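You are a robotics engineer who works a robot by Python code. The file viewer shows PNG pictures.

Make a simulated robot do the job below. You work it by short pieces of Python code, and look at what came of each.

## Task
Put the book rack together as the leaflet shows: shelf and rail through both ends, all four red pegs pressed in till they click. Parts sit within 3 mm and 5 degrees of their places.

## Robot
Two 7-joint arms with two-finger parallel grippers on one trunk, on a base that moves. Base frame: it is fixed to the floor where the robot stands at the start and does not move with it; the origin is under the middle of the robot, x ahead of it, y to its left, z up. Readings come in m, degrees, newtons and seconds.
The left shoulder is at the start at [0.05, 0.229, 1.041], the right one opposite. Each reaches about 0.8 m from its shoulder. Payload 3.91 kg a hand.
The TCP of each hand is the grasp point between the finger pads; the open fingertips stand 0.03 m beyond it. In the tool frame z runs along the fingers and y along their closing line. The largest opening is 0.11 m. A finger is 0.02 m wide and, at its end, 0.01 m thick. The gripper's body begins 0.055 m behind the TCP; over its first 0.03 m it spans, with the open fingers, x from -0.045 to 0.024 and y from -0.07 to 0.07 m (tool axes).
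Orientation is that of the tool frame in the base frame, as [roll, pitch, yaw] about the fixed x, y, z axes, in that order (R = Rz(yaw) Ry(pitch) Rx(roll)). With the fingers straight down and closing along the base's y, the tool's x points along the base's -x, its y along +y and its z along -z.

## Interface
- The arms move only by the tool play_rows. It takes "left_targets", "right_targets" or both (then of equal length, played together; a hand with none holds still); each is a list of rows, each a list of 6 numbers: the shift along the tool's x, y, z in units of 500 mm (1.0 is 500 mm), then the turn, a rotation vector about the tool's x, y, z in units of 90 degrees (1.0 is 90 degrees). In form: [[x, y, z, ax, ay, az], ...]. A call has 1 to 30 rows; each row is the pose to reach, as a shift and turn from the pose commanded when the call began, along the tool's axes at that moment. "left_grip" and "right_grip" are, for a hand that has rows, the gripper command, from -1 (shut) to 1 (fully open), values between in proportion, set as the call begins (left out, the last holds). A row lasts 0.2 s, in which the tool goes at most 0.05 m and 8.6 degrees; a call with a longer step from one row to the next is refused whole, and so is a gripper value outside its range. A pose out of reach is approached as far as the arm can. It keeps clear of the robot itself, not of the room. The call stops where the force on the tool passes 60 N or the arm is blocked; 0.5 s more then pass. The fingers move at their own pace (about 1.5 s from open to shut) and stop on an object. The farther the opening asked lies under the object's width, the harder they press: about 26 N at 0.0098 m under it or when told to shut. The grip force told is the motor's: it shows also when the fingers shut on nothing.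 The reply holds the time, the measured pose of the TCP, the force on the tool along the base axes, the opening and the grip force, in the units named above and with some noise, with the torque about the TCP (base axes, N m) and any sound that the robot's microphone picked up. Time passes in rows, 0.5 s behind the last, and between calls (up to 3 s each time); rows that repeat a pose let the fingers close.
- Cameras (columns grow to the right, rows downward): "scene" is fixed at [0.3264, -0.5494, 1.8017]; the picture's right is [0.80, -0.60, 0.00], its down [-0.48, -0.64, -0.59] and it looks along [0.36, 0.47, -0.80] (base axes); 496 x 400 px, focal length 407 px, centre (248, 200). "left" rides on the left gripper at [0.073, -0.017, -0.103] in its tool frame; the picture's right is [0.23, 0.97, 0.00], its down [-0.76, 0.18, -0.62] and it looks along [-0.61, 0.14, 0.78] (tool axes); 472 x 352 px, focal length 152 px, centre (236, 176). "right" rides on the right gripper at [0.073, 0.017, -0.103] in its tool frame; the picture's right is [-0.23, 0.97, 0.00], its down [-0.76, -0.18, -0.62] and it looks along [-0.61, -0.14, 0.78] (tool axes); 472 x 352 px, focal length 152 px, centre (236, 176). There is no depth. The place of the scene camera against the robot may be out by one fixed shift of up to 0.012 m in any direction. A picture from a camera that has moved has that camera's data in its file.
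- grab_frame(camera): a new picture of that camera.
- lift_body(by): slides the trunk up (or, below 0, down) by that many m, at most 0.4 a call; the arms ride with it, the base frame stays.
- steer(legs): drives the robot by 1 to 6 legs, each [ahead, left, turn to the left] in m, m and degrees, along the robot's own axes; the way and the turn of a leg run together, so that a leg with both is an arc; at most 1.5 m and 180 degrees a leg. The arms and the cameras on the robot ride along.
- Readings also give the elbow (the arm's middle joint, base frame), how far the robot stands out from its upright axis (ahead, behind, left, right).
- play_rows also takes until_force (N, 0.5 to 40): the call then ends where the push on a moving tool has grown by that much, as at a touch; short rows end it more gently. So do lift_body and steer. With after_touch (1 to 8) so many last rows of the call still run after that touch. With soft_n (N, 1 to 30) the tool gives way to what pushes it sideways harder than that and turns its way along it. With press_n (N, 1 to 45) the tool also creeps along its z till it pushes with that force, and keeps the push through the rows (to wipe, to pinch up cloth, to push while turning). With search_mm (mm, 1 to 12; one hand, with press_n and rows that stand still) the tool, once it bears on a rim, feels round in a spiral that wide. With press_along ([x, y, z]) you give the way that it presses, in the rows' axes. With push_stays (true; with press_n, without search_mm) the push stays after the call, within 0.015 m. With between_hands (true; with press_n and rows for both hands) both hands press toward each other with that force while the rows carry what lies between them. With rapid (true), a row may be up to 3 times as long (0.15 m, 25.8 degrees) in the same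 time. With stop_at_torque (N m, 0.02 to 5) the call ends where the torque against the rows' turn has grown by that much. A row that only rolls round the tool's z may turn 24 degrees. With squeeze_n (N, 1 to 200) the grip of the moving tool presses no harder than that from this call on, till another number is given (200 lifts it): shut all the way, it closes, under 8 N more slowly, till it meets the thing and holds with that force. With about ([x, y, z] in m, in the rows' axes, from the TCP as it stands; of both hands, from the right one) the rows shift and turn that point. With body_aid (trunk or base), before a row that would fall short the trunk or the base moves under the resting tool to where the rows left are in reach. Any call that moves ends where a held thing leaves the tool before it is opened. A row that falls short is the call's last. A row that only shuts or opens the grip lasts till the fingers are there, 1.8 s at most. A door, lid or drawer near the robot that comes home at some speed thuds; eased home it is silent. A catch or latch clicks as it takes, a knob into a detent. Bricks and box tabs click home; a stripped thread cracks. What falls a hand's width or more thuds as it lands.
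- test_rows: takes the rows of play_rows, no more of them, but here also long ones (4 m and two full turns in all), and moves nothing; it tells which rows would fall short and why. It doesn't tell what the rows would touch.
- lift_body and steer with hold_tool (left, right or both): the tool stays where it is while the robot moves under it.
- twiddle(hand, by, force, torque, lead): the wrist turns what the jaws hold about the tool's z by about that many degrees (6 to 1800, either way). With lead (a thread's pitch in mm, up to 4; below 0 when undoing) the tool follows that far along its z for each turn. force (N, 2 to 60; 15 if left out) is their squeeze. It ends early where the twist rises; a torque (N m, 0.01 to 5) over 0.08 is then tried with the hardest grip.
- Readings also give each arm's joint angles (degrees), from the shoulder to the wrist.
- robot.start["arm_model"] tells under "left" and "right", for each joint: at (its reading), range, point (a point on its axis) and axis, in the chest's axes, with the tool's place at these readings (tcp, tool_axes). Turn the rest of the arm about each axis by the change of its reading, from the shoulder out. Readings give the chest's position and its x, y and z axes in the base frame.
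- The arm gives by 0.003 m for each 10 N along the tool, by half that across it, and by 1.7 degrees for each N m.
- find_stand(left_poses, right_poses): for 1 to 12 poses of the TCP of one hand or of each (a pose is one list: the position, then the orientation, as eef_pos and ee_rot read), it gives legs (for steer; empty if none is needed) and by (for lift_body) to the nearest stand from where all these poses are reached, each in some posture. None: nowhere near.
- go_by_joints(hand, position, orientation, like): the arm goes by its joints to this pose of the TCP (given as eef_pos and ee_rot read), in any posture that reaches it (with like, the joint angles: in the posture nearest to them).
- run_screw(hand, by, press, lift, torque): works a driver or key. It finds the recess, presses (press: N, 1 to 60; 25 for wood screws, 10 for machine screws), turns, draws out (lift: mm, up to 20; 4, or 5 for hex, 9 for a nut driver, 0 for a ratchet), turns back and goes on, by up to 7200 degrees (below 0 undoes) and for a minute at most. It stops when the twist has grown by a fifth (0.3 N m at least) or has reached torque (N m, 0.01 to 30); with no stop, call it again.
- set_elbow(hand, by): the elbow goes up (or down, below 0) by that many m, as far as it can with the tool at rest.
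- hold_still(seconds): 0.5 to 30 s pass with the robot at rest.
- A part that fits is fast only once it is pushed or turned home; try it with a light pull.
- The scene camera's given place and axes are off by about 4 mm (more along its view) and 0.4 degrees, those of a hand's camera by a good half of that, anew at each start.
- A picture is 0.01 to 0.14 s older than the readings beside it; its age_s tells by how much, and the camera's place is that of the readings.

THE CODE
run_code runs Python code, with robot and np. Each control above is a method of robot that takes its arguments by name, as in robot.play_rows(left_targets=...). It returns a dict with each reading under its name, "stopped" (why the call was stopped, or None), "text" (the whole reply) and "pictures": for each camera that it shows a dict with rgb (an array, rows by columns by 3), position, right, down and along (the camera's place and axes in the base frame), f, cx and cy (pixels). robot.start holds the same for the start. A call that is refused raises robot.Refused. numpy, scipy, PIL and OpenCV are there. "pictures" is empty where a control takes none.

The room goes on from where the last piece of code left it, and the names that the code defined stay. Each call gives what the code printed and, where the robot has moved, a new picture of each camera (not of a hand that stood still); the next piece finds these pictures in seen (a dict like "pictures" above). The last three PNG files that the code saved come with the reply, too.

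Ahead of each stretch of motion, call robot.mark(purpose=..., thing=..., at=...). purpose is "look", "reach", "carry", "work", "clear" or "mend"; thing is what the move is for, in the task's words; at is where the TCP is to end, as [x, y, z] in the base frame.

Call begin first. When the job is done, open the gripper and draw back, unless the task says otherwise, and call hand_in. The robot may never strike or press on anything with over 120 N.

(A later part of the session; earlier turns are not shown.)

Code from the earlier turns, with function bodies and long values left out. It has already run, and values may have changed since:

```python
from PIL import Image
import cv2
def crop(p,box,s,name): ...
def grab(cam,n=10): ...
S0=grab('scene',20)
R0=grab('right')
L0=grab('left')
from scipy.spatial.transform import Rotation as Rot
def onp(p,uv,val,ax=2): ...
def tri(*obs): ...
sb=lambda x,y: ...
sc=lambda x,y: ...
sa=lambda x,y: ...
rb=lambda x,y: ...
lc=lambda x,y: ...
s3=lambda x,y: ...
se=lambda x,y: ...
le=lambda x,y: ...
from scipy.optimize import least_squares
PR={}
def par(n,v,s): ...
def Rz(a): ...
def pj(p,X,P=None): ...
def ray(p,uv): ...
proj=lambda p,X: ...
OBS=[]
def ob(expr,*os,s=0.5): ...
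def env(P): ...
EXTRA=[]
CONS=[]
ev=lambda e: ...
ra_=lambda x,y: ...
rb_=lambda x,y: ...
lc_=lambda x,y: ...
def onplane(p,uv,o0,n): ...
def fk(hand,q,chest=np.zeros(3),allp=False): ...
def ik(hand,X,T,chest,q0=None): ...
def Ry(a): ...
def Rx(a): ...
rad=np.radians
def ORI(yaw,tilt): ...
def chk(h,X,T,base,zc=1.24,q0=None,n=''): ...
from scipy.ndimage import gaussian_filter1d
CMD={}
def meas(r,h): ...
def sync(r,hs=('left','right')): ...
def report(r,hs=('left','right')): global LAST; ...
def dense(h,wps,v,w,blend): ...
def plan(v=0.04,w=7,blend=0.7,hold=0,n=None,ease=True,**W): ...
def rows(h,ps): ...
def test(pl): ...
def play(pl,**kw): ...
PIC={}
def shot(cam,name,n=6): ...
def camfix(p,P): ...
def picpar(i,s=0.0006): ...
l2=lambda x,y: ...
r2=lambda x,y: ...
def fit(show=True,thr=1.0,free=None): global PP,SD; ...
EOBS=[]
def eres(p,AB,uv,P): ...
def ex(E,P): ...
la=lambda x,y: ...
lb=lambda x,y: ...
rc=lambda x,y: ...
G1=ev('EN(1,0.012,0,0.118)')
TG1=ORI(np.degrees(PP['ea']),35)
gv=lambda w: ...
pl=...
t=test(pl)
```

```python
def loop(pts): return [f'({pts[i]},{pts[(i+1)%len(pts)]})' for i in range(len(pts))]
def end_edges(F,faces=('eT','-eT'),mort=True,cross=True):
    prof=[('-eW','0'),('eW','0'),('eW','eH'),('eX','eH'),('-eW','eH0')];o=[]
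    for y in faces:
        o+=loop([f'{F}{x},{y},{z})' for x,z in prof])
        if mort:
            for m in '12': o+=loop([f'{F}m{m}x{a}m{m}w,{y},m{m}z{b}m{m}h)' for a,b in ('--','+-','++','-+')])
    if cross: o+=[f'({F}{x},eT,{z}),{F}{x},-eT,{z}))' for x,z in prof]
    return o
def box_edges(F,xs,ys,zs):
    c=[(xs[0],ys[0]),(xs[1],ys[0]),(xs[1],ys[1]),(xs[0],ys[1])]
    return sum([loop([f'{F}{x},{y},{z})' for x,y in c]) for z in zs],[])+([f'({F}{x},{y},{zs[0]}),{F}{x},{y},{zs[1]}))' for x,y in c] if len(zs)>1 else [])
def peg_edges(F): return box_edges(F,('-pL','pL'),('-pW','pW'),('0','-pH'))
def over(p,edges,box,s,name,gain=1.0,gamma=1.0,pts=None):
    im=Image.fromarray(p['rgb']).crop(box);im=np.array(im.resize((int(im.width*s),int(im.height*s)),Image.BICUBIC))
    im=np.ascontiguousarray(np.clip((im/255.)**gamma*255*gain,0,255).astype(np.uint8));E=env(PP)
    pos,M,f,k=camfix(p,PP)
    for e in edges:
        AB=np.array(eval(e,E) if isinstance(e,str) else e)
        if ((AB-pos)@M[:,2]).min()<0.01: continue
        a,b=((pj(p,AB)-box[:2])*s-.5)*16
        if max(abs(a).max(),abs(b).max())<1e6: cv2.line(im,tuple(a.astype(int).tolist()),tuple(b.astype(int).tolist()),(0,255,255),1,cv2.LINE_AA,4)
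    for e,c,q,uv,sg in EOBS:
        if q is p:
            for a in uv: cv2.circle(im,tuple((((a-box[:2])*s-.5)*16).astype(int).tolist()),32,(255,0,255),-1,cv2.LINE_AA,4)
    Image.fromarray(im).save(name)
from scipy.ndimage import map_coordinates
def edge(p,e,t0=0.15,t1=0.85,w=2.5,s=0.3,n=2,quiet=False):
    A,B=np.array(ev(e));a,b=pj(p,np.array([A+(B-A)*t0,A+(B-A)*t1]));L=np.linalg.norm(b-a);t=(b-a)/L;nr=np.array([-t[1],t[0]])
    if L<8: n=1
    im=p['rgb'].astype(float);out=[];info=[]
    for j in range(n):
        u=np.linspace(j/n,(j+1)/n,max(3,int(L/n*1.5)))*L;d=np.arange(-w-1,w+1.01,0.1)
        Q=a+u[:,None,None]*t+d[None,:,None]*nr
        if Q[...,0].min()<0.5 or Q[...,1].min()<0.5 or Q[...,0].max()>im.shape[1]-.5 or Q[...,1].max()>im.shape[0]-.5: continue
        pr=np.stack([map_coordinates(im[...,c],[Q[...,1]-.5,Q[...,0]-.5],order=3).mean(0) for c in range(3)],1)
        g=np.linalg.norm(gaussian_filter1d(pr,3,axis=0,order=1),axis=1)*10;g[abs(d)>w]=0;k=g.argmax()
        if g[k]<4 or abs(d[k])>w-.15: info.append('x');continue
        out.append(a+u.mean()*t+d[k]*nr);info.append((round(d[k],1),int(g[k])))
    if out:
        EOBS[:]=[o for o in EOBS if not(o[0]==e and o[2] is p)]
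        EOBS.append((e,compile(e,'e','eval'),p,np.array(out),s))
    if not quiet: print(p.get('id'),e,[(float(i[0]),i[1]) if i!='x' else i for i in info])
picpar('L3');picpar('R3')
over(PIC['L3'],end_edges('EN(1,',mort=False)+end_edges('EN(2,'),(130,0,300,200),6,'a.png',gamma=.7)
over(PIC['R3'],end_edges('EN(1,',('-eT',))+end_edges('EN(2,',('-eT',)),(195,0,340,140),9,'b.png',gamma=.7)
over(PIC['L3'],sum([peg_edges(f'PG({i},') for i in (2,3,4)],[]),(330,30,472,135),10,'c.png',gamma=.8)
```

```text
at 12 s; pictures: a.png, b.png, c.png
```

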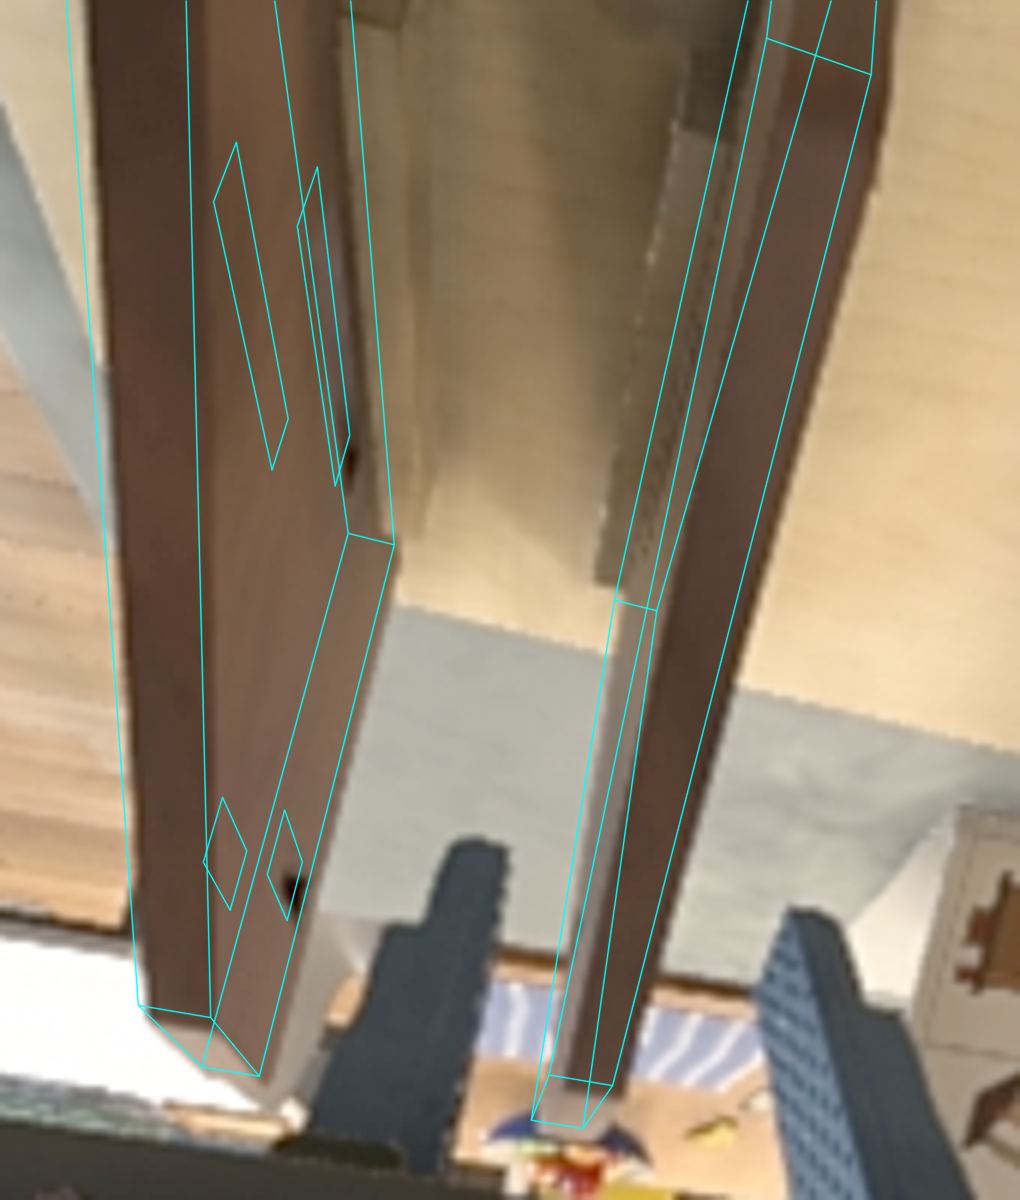

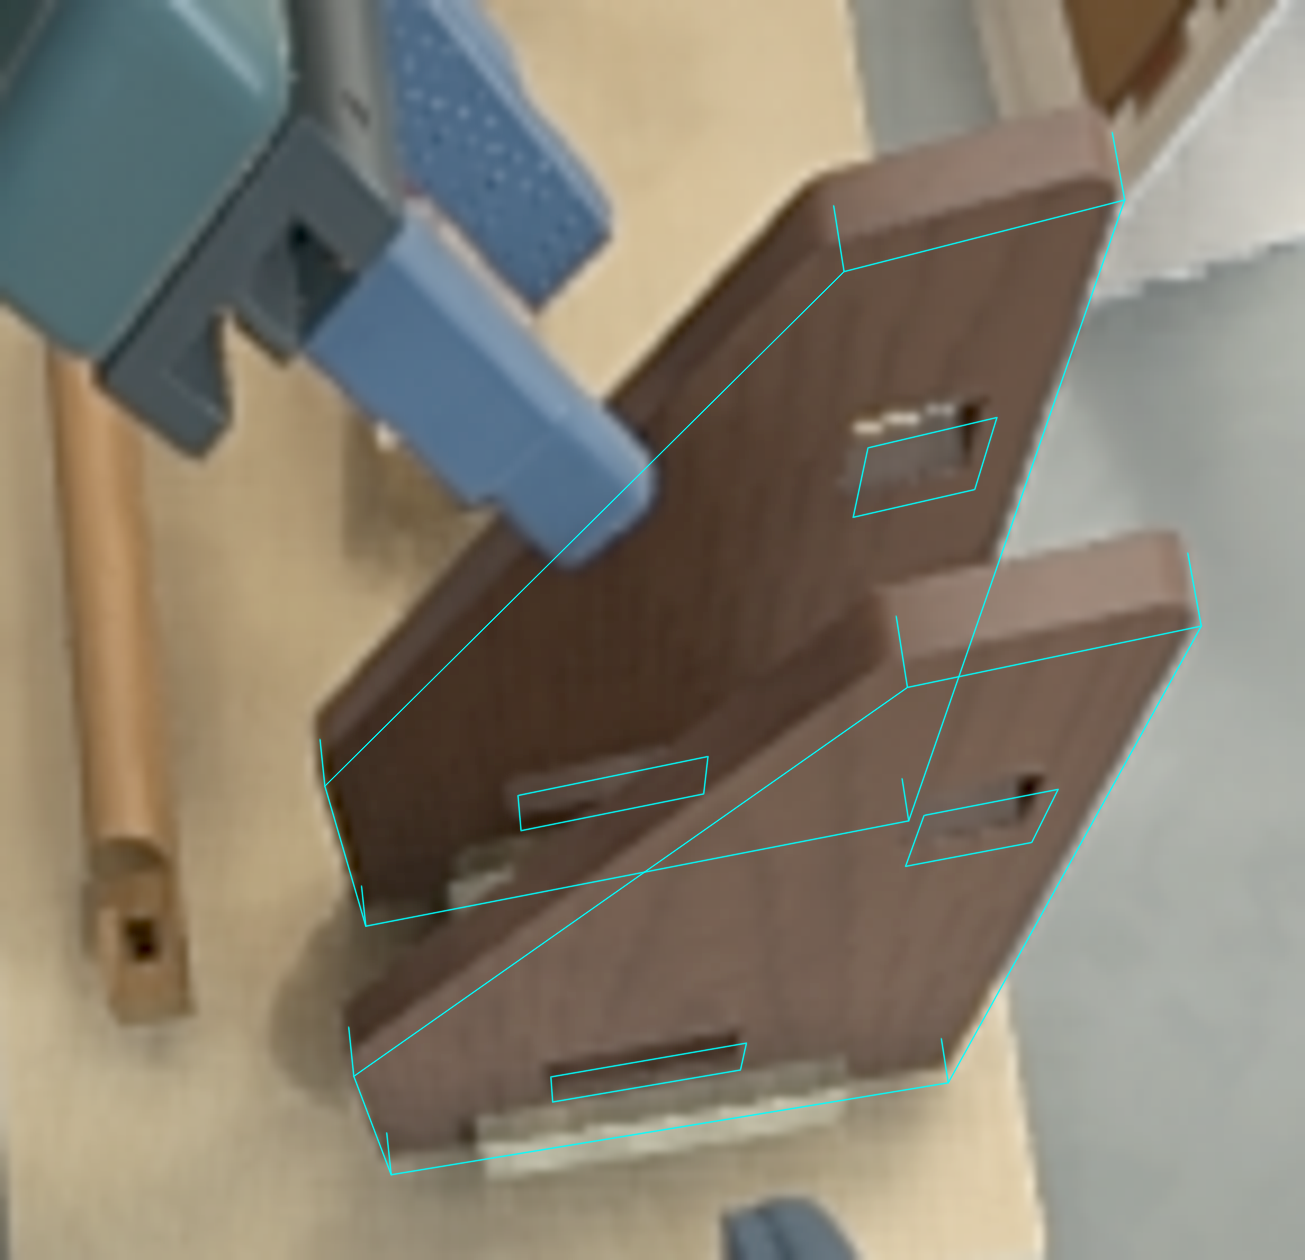

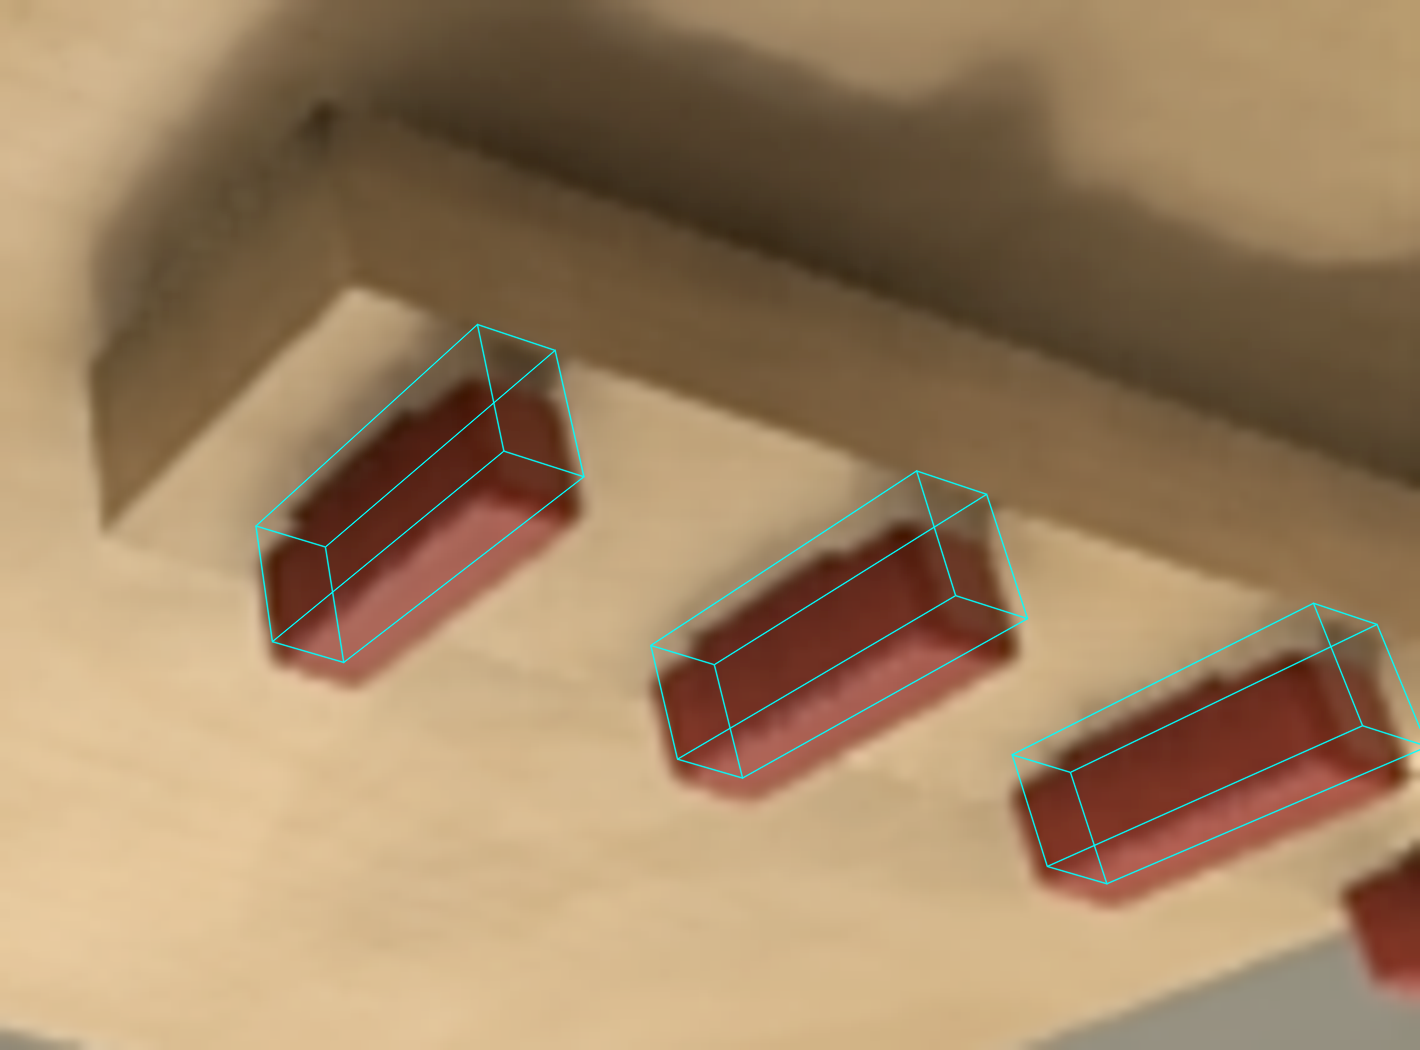

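```python
def picpar(i,s=0.0009):
    for k in range(3): par(f'{i}_t{k}',0,s);par(f'{i}_r{k}',0,rad(0.1))
for i in ('L0','R0','L2','R2','L3','R3'): picpar(i)
def at(i,x0,y0,s): return lambda x,y:(PIC[i],(x0+x/s,y0+y/s))
a=at('L3',130,0,6);b=at('R3',195,0,9);c=at('L3',330,30,10)
ob('EN(1,eX,eT,eH)',a(626,1101),b(818,173),s=.8);ob('EN(1,eX,-eT,eH)',a(561,1090),b(832,243),s=.8);ob('EN(1,eW,-eT,eH)',b(1118,172),s=.8)
ob('EN(2,eX,-eT,eH)',a(150,1019),b(892,661),s=.8);ob('EN(2,eW,-eT,eH)',b(1194,600),s=.8);ob('EN(2,-eW,-eT,0)',b(384,1160),s=.8)
ob('RA(0,-sL-hO)',b(141,940));ob('EN(1,m2x,-eT,m2z)',b(912,442));ob('EN(2,m2x,-eT,m2z)',b(971,806));ob('EN(2,m1x,-eT,m1z)',b(642,1058))
ob('V(c5x,c5y,zt+mt)',(PIC['R3'],(932/3,419/3)))
ob('PG(4,-pL,pW)',c(586,516),s=.8);ob('PG(4,pL,pW)',c(353,691),s=.8);ob('PG(3,-pL,pW)',c(1025,655),s=.8);ob('PG(3,pL,pW)',c(748,805),s=.8);ob('PG(4,-pL,-pW,-pH)',c(474,372),s=.8);ob('PG(3,-pL,-pW,-pH)',c(905,515),s=.8)
fit(show=False,thr=2)
p=PIC['L3']
for i in (1,2):
    for y in ('eT','-eT'): edge(p,f'(EN({i},-eW,{y},eH0),EN({i},eX,{y},eH))',0.2,0.95,n=3)
edge(p,'(EN(1,eW,-eT,0),EN(1,eW,-eT,eH))',.1,.7);edge(p,'(EN(2,eW,eT,0),EN(2,eW,eT,eH))',.1,.7)
for i in (2,3,4):
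    edge(p,f'(PG({i},-pL,pW),PG({i},pL,pW))');edge(p,f'(PG({i},pL,-pW),PG({i},pL,pW))');edge(p,f'(PG({i},pL,-pW),PG({i},pL,-pW,-pH))');edge(p,f'(PG({i},-pL,pW),PG({i},-pL,pW,-pH))')
p=PIC['R3']
for i in (1,2):
    edge(p,f'(EN({i},eW,-eT,0),EN({i},eW,-eT,eH))',.55 if i==1 else .1,.9);edge(p,f'(EN({i},eX,-eT,eH),EN({i},eW,-eT,eH))');edge(p,f'(EN({i},eX,eT,eH),EN({i},eW,eT,eH))')
edge(p,'(EN(1,-eW,eT,eH0),EN(1,eX,eT,eH))',.05,.45);edge(p,'(EN(2,-eW,-eT,eH0),EN(2,eX,-eT,eH))')
fit(thr=1.2)
print({k:round(v*1000,1) for k,v in PP.items() if '_t' in k})
```

```text
rms 0.2873441543826679 
L3 (EN(1,-eW,eT,eH0),EN(1,eX,eT,eH)) [(-0.7, 141), (-0.5, 142), (-0.3, 139)]
L3 (EN(1,-eW,-eT,eH0),EN(1,eX,-eT,eH)) [(-0.3, 30), (-0.3, 57), (-0.4, 63)]
L3 (EN(2,-eW,eT,eH0),EN(2,eX,eT,eH)) [(0.1, 10), (0.4, 24), (0.8, 33)]
L3 (EN(2,-eW,-eT,eH0),EN(2,eX,-eT,eH)) [(0.8, 131), (0.8, 130), (0.9, 114)]
L3 (EN(1,eW,-eT,0),EN(1,eW,-eT,eH)) [(0.2, 72), (0.1, 84)]
L3 (EN(2,eW,eT,0),EN(2,eW,eT,eH)) [(-0.2, 87), (-0.3, 100)]
L3 (PG(2,-pL,pW),PG(2,pL,pW)) [(-0.3, 67), (-0.3, 79)]
L3 (PG(2,pL,-pW),PG(2,pL,pW)) [(-0.1, 76)]
L3 (PG(2,pL,-pW),PG(2,pL,-pW,-pH)) [(-0.6, 97)]
L3 (PG(2,-pL,pW),PG(2,-pL,pW,-pH)) []
L3 (PG(3,-pL,pW),PG(3,pL,pW)) [(-0.2, 87), (-0.2, 83)]
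L3 (PG(3,pL,-pW),PG(3,pL,pW)) [(-0.2, 80)]
L3 (PG(3,pL,-pW),PG(3,pL,-pW,-pH)) [(-0.5, 113)]
L3 (PG(3,-pL,pW),PG(3,-pL,pW,-pH)) [(0.0, 110), (0.0, 89)]
L3 (PG(4,-pL,pW),PG(4,pL,pW)) [(-0.3, 75), (-0.2, 72)]
L3 (PG(4,pL,-pW),PG(4,pL,pW)) [(-0.3, 95)]
L3 (PG(4,pL,-pW),PG(4,pL,-pW,-pH)) [(-0.4, 130)]
L3 (PG(4,-pL,pW),PG(4,-pL,pW,-pH)) [(0.1, 102), (0.1, 96)]
R3 (EN(1,eW,-eT,0),EN(1,eW,-eT,eH)) [(1.2, 127), (1.4, 89)]
R3 (EN(1,eX,-eT,eH),EN(1,eW,-eT,eH)) [(-0.2, 45), (-0.3, 59)]
R3 (EN(1,eX,eT,eH),EN(1,eW,eT,eH)) [(-0.4, 48), (-0.7, 14)]
R3 (EN(2,eW,-eT,0),EN(2,eW,-eT,eH)) [(1.0, 119), (1.4, 118)]
R3 (EN(2,eX,-eT,eH),EN(2,eW,-eT,eH)) [(-0.2, 48), (-0.1, 58)]
R3 (EN(2,eX,eT,eH),EN(2,eW,eT,eH)) [(-0.3, 21), (-0.3, 63)]
R3 (EN(1,-eW,eT,eH0),EN(1,eX,eT,eH)) [(-0.3, 123), (-0.5, 62)]
R3 (EN(2,-eW,-eT,eH0),EN(2,eX,-eT,eH)) [(-0.4, 40), (-0.5, 45)]
St0=0.0014±0.0034; Sr0=0.0072±0.0028; St1=0.0016±0.0028; Sr1=-0.0094±0.0032; St2=0.0012±0.0026; Sr2=0.0007±0.0025; Sk=-0.0003±0.0020; Sf=0.0001±0.0019; Lt0=-0.0010±0.0004; Lr0=0.0006±0.0025; Lt1=-0.0008±0.0007; Lr1=0.0030±0.0018; Lt2=-0.0030±0.0011; Lr2=0.0021±0.0016; Lk=-0.0013±0.0011; Lf=-0.0007±0.0019; Rt0=-0.0049±0.0005; Rr0=-0.0044±0.0022; Rt1=0.0008±0.0007; Rr1=0.0004±0.0023; Rt2=0.0007±0.0011; Rr2=-0.0012±0.0018; Rk=0.0002±0.0013; Rf=-0.0004±0.0019; zt=0.8831±0.0022; mt=0.0049±0.0018; sx=0.7050±0.0014; sy=0.2477±0.0014; sa=-0.0179±0.0026; sh=0.0413±0.0021; sL=0.1500±0.0006; sW=0.0597±0.0004; tW=0.0248±0.0004; tL=0.0410±0.0006; hO=0.0218±0.0006; sT=0.0125±0.0013; rx=0.5667±0.0009; ry=-0.2370±0.0008; ra=-0.0773±0.0027; rh=0.0133±0.0015; rW=0.0111±0.0005; rT=0.0120±0.0050; px=0.6766±0.0009; py=-0.1755±0.0008; pa=-0.0750±0.0032; pd=0.0599±0.0002; ph=0.0460±0.0012; pL=0.0125±0.0001; pW=0.0059±0.0002; e1x=0.6995±0.0009; e1y=-0.4079±0.0007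; e2x=0.6931±0.0009; e2y=-0.4875±0.0007; ea=-0.0770±0.0025; eW=0.0803±0.0003; eT=0.0068±0.0001; eH=0.1636±0.0012; eH0=0.0649±0.0013; eX=0.0326±0.0005; m1z=0.0375±0.0012; m1w=0.0250±0.0005; m1h=0.0074±0.0005; m2x=0.0560±0.0006; m2z=0.1190±0.0011; m2w=0.0123±0.0006; m2h=0.0081±0.0005; c1x=0.4895±0.0018; c1y=0.4528±0.0030; c2x=0.5309±0.0012; c2y=-0.0108±0.0014; c3x=0.4906±0.0012; c3y=-0.5361±0.0012; c4x=0.8269±0.0019; c4y=-0.0332±0.0017; c5x=0.7856±0.0015; c5y=-0.5591±0.0011; fw=0.0095±0.0002; fz=0.0295±0.0008; fy=0.0552±0.0004; m1x=-0.0059±0.0006; pH=0.0171±0.0007
  res L2 EN(1,eW,eT,eH) [-0.1  1.3]
  res R2 EN(1,eX,-eT,eH) [ 1.2 -0.4]
  res R3 EN(1,eW,-eT,eH) [ 1.  -0.8]
rms 0.3211487041224183 0.188546701667336
{'L0_t0': np.float64(0.5), 'L0_t1': np.float64(-0.2), 'L0_t2': np.float64(-0.3), 'R0_t0': np.float64(0.0), 'R0_t1': np.float64(0.3), 'R0_t2': np.float64(0.7), 'L2_t0': np.float64(-0.2), 'L2_t1': np.float64(0.2), 'L2_t2': np.float64(0.4), 'R2_t0': np.float64(0.2), 'R2_t1': np.float64(0.8), 'R2_t2': np.float64(0.1), 'L3_t0': np.float64(-0.6), 'L3_t1': np.float64(-0.9), 'L3_t2': np.float64(-0.1), 'R3_t0': np.float64(0.1), 'R3_t1': np.float64(-0.3), 'R3_t2': np.float64(-0.8)}
at 12 s; pictures: none, as the robot has not moved
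```

```python
G1=ev('EN(1,0.012,0,0.120)')+[0,0.0005,0];TG1=ORI(np.degrees(PP['ea']),35)
r=play(plan(left=[(G1,TG1)],v=0.03),left_grip=gv(0.03))
r=play({'left':[CMD['left']]},left_grip=-1)
shot('left','L4');shot('right','R4')
over(PIC['L4'],end_edges('EN(1,',('-eT',)),(130,0,300,200),5,'a.png',gamma=.7)
over(PIC['R4'],end_edges('EN(1,',('-eT',)),(195,0,340,140),6,'b.png',gamma=.7)
```

```text
t 13.4 stopped: None
  left [ 0.7122 -0.4079  1.0087] err mm [0.8 0.4 0.7] deg [ 0.3 -0.   0.1] F [-0.4, 0.2, 0.4] M [-0.01, -0.04, 0.01] w 0.0293 0.1 
    q [113.5, -3.1, -111.4, 82.7, -99.4, 66.1, -94.0] elb [0.5202, -0.1224, 1.2435]
  >> left joints allow a turn about the tool's z of: [70.0, -300.0]
  >> stops so far: 1
t 14.1 stopped: None
  left [ 0.7121 -0.408   1.009 ] err mm [0.7 0.3 1. ] deg [ 0.2 -0.1  0.2] F [0.3, -0.4, 0.4] M [-0.1, 0.03, -0.01] w 0.014 25.7 
    q [113.5, -3.0, -111.4, 82.8, -99.5, 66.0, -93.9] elb [0.5202, -0.1224, 1.2435]
  >> left joints allow a turn about the tool's z of: [70.0, -300.0]
  >> stops so far: 1
at 14 s; pictures: scene, left, a.png, b.png
```

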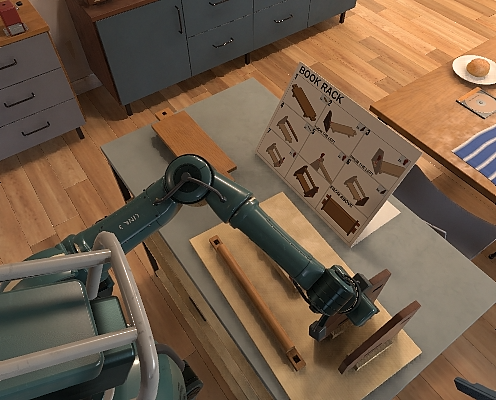

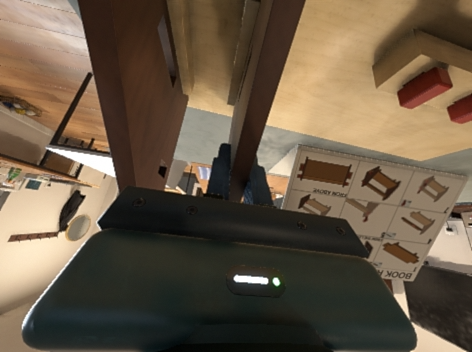

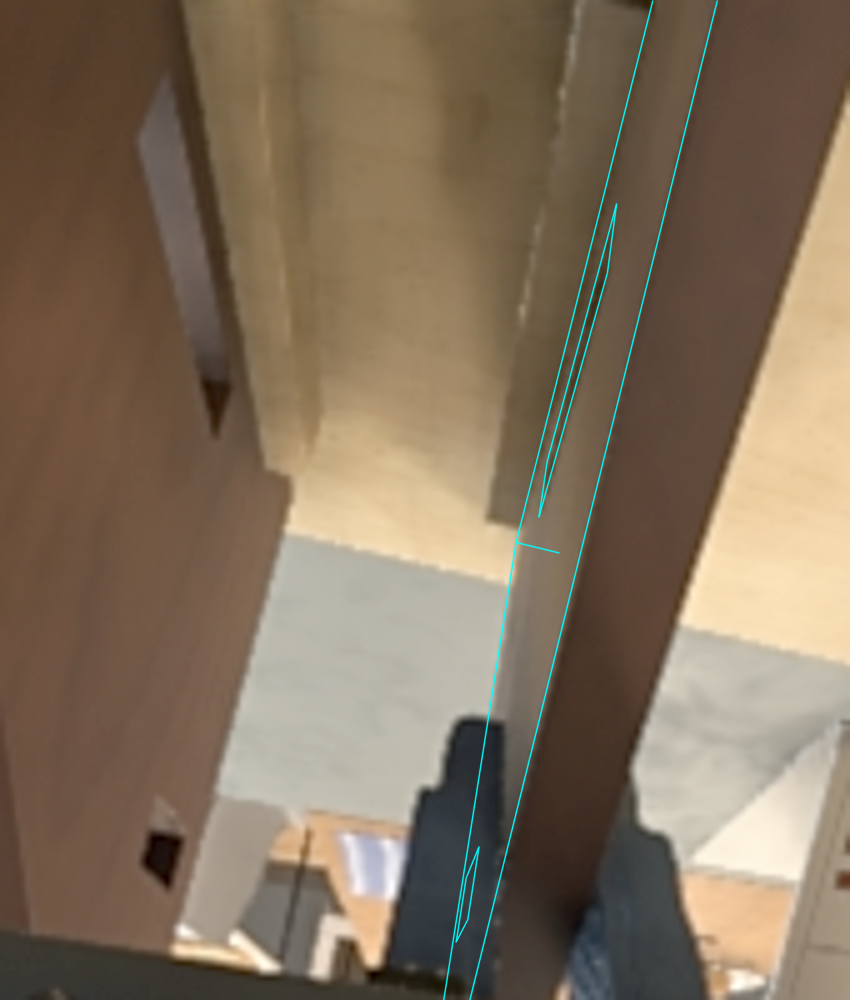

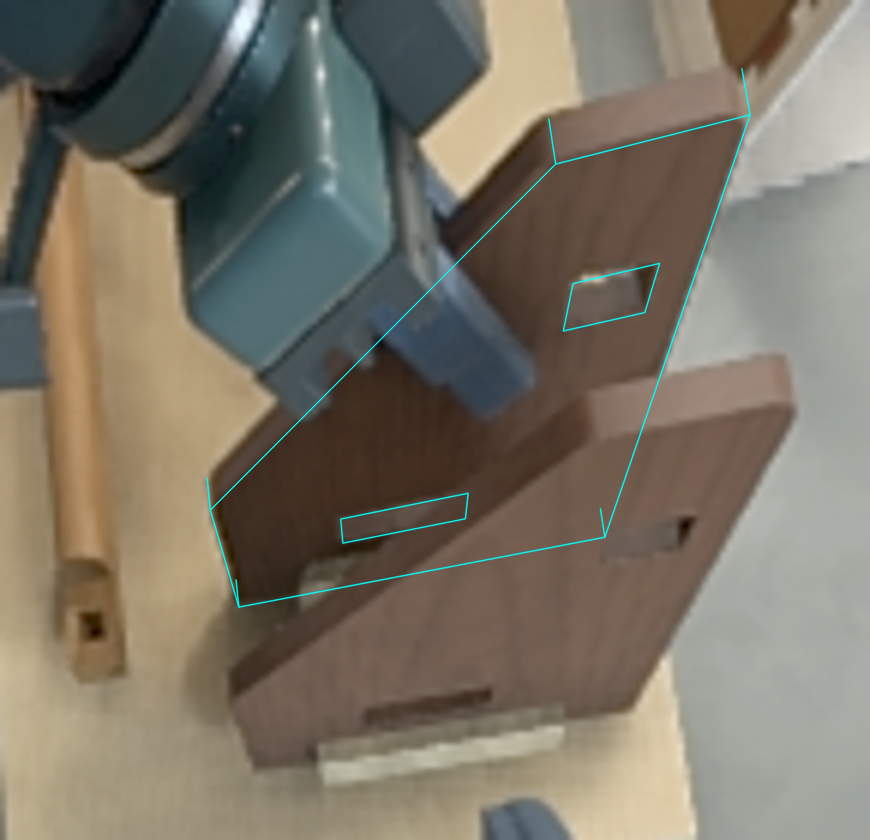

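```python
E1_rel=(TG1.T@(ev('EN(1,0,0,0)')-(G1+[0.0004,0.0002,0.0008])),TG1.T@Rz(PP['ea']))
robot.mark(purpose='carry',thing='first end',at=[0.726,0.46,1.005])
r=play(plan(left=[(G1+[0,0,0.085],TG1)],v=0.03))
shot('left','L5');shot('right','R5')
crop(PIC['R5'],(195,0,360,140),8,'a.png')
```

```text
t 15.5 stopped: None
  left [ 0.7129 -0.4071  1.0952] err mm [1.5 1.2 2.2] deg [ 0.2 -0.1  0.2] F [-0.3, -0.4, -1.5] M [0.01, 0.01, 0.01] w 0.014 26.1 
    q [119.8, -1.7, -104.7, 78.5, -91.9, 72.5, -102.6] elb [0.5033, -0.1131, 1.2776]
  >> left joints allow a turn about the tool's z of: [70.0, -270.0]
  >> stops so far: 1
at 16 s; pictures: scene, left, a.png
```

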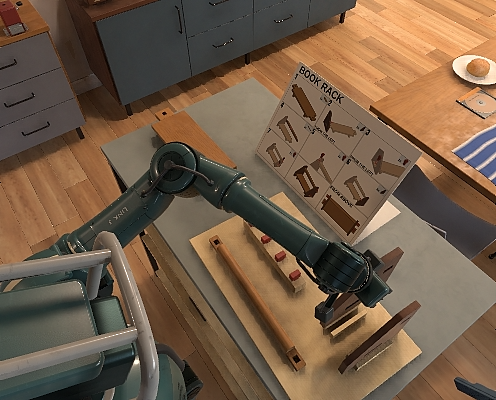

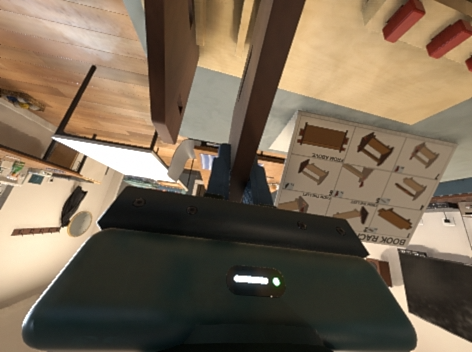

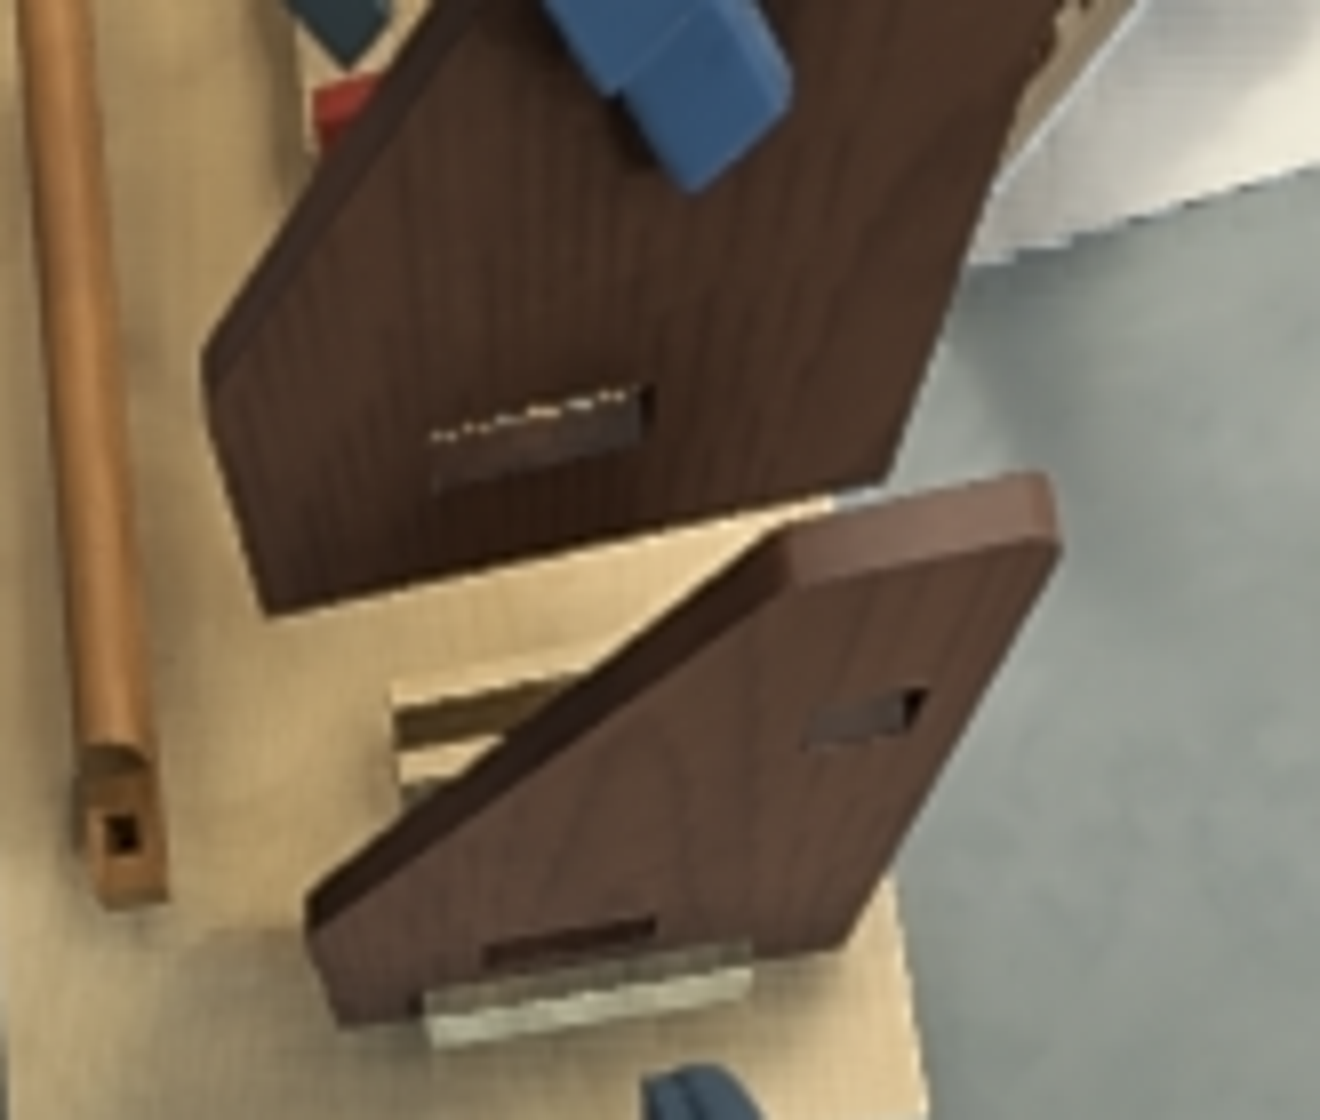

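```python
r=robot.steer(legs=[[0.0,0.42,0]]);sync(r);report(r);print(r['robot x, y, heading'],r['chest position'],r['stands out'])
shot('left','L6');shot('right','R6');shot('scene','S6')
crop(PIC['L6'],(100,0,472,230),4,'a.png');crop(PIC['R6'],(170,0,360,200),7,'b.png')
```

```text
t 19.8 stopped: None
  left [0.7124 0.0119 1.0945] err mm [0. 0. 0.] deg [0. 0. 0.] F [0.2, -0.3, -1.6] M [0.0, -0.01, -0.05] w 0.014 26.0 
    q [119.8, -1.8, -104.7, 78.6, -91.9, 72.4, -102.5] elb [0.5009, 0.3061, 1.2814]
  right [ 0.6303 -0.2207  1.1505] err mm [0. 0. 0.] deg [0. 0. 0.] F [-0.4, 0.1, 0.6] M [0.01, -0.02, 0.0] w 0.07 0.0 
    q [132.9, 67.4, -119.1, 83.9, -32.7, 88.9, -70.5] elb [0.34, -0.4082, 1.2196]
  >> stops so far: 1
[0.1829, 0.1045, 0.1] [0.1837, 0.1031, 1.131] [0.554, 0.295, 0.295, 0.571]
at 20 s; pictures: scene, right, left, a.png, b.png
```

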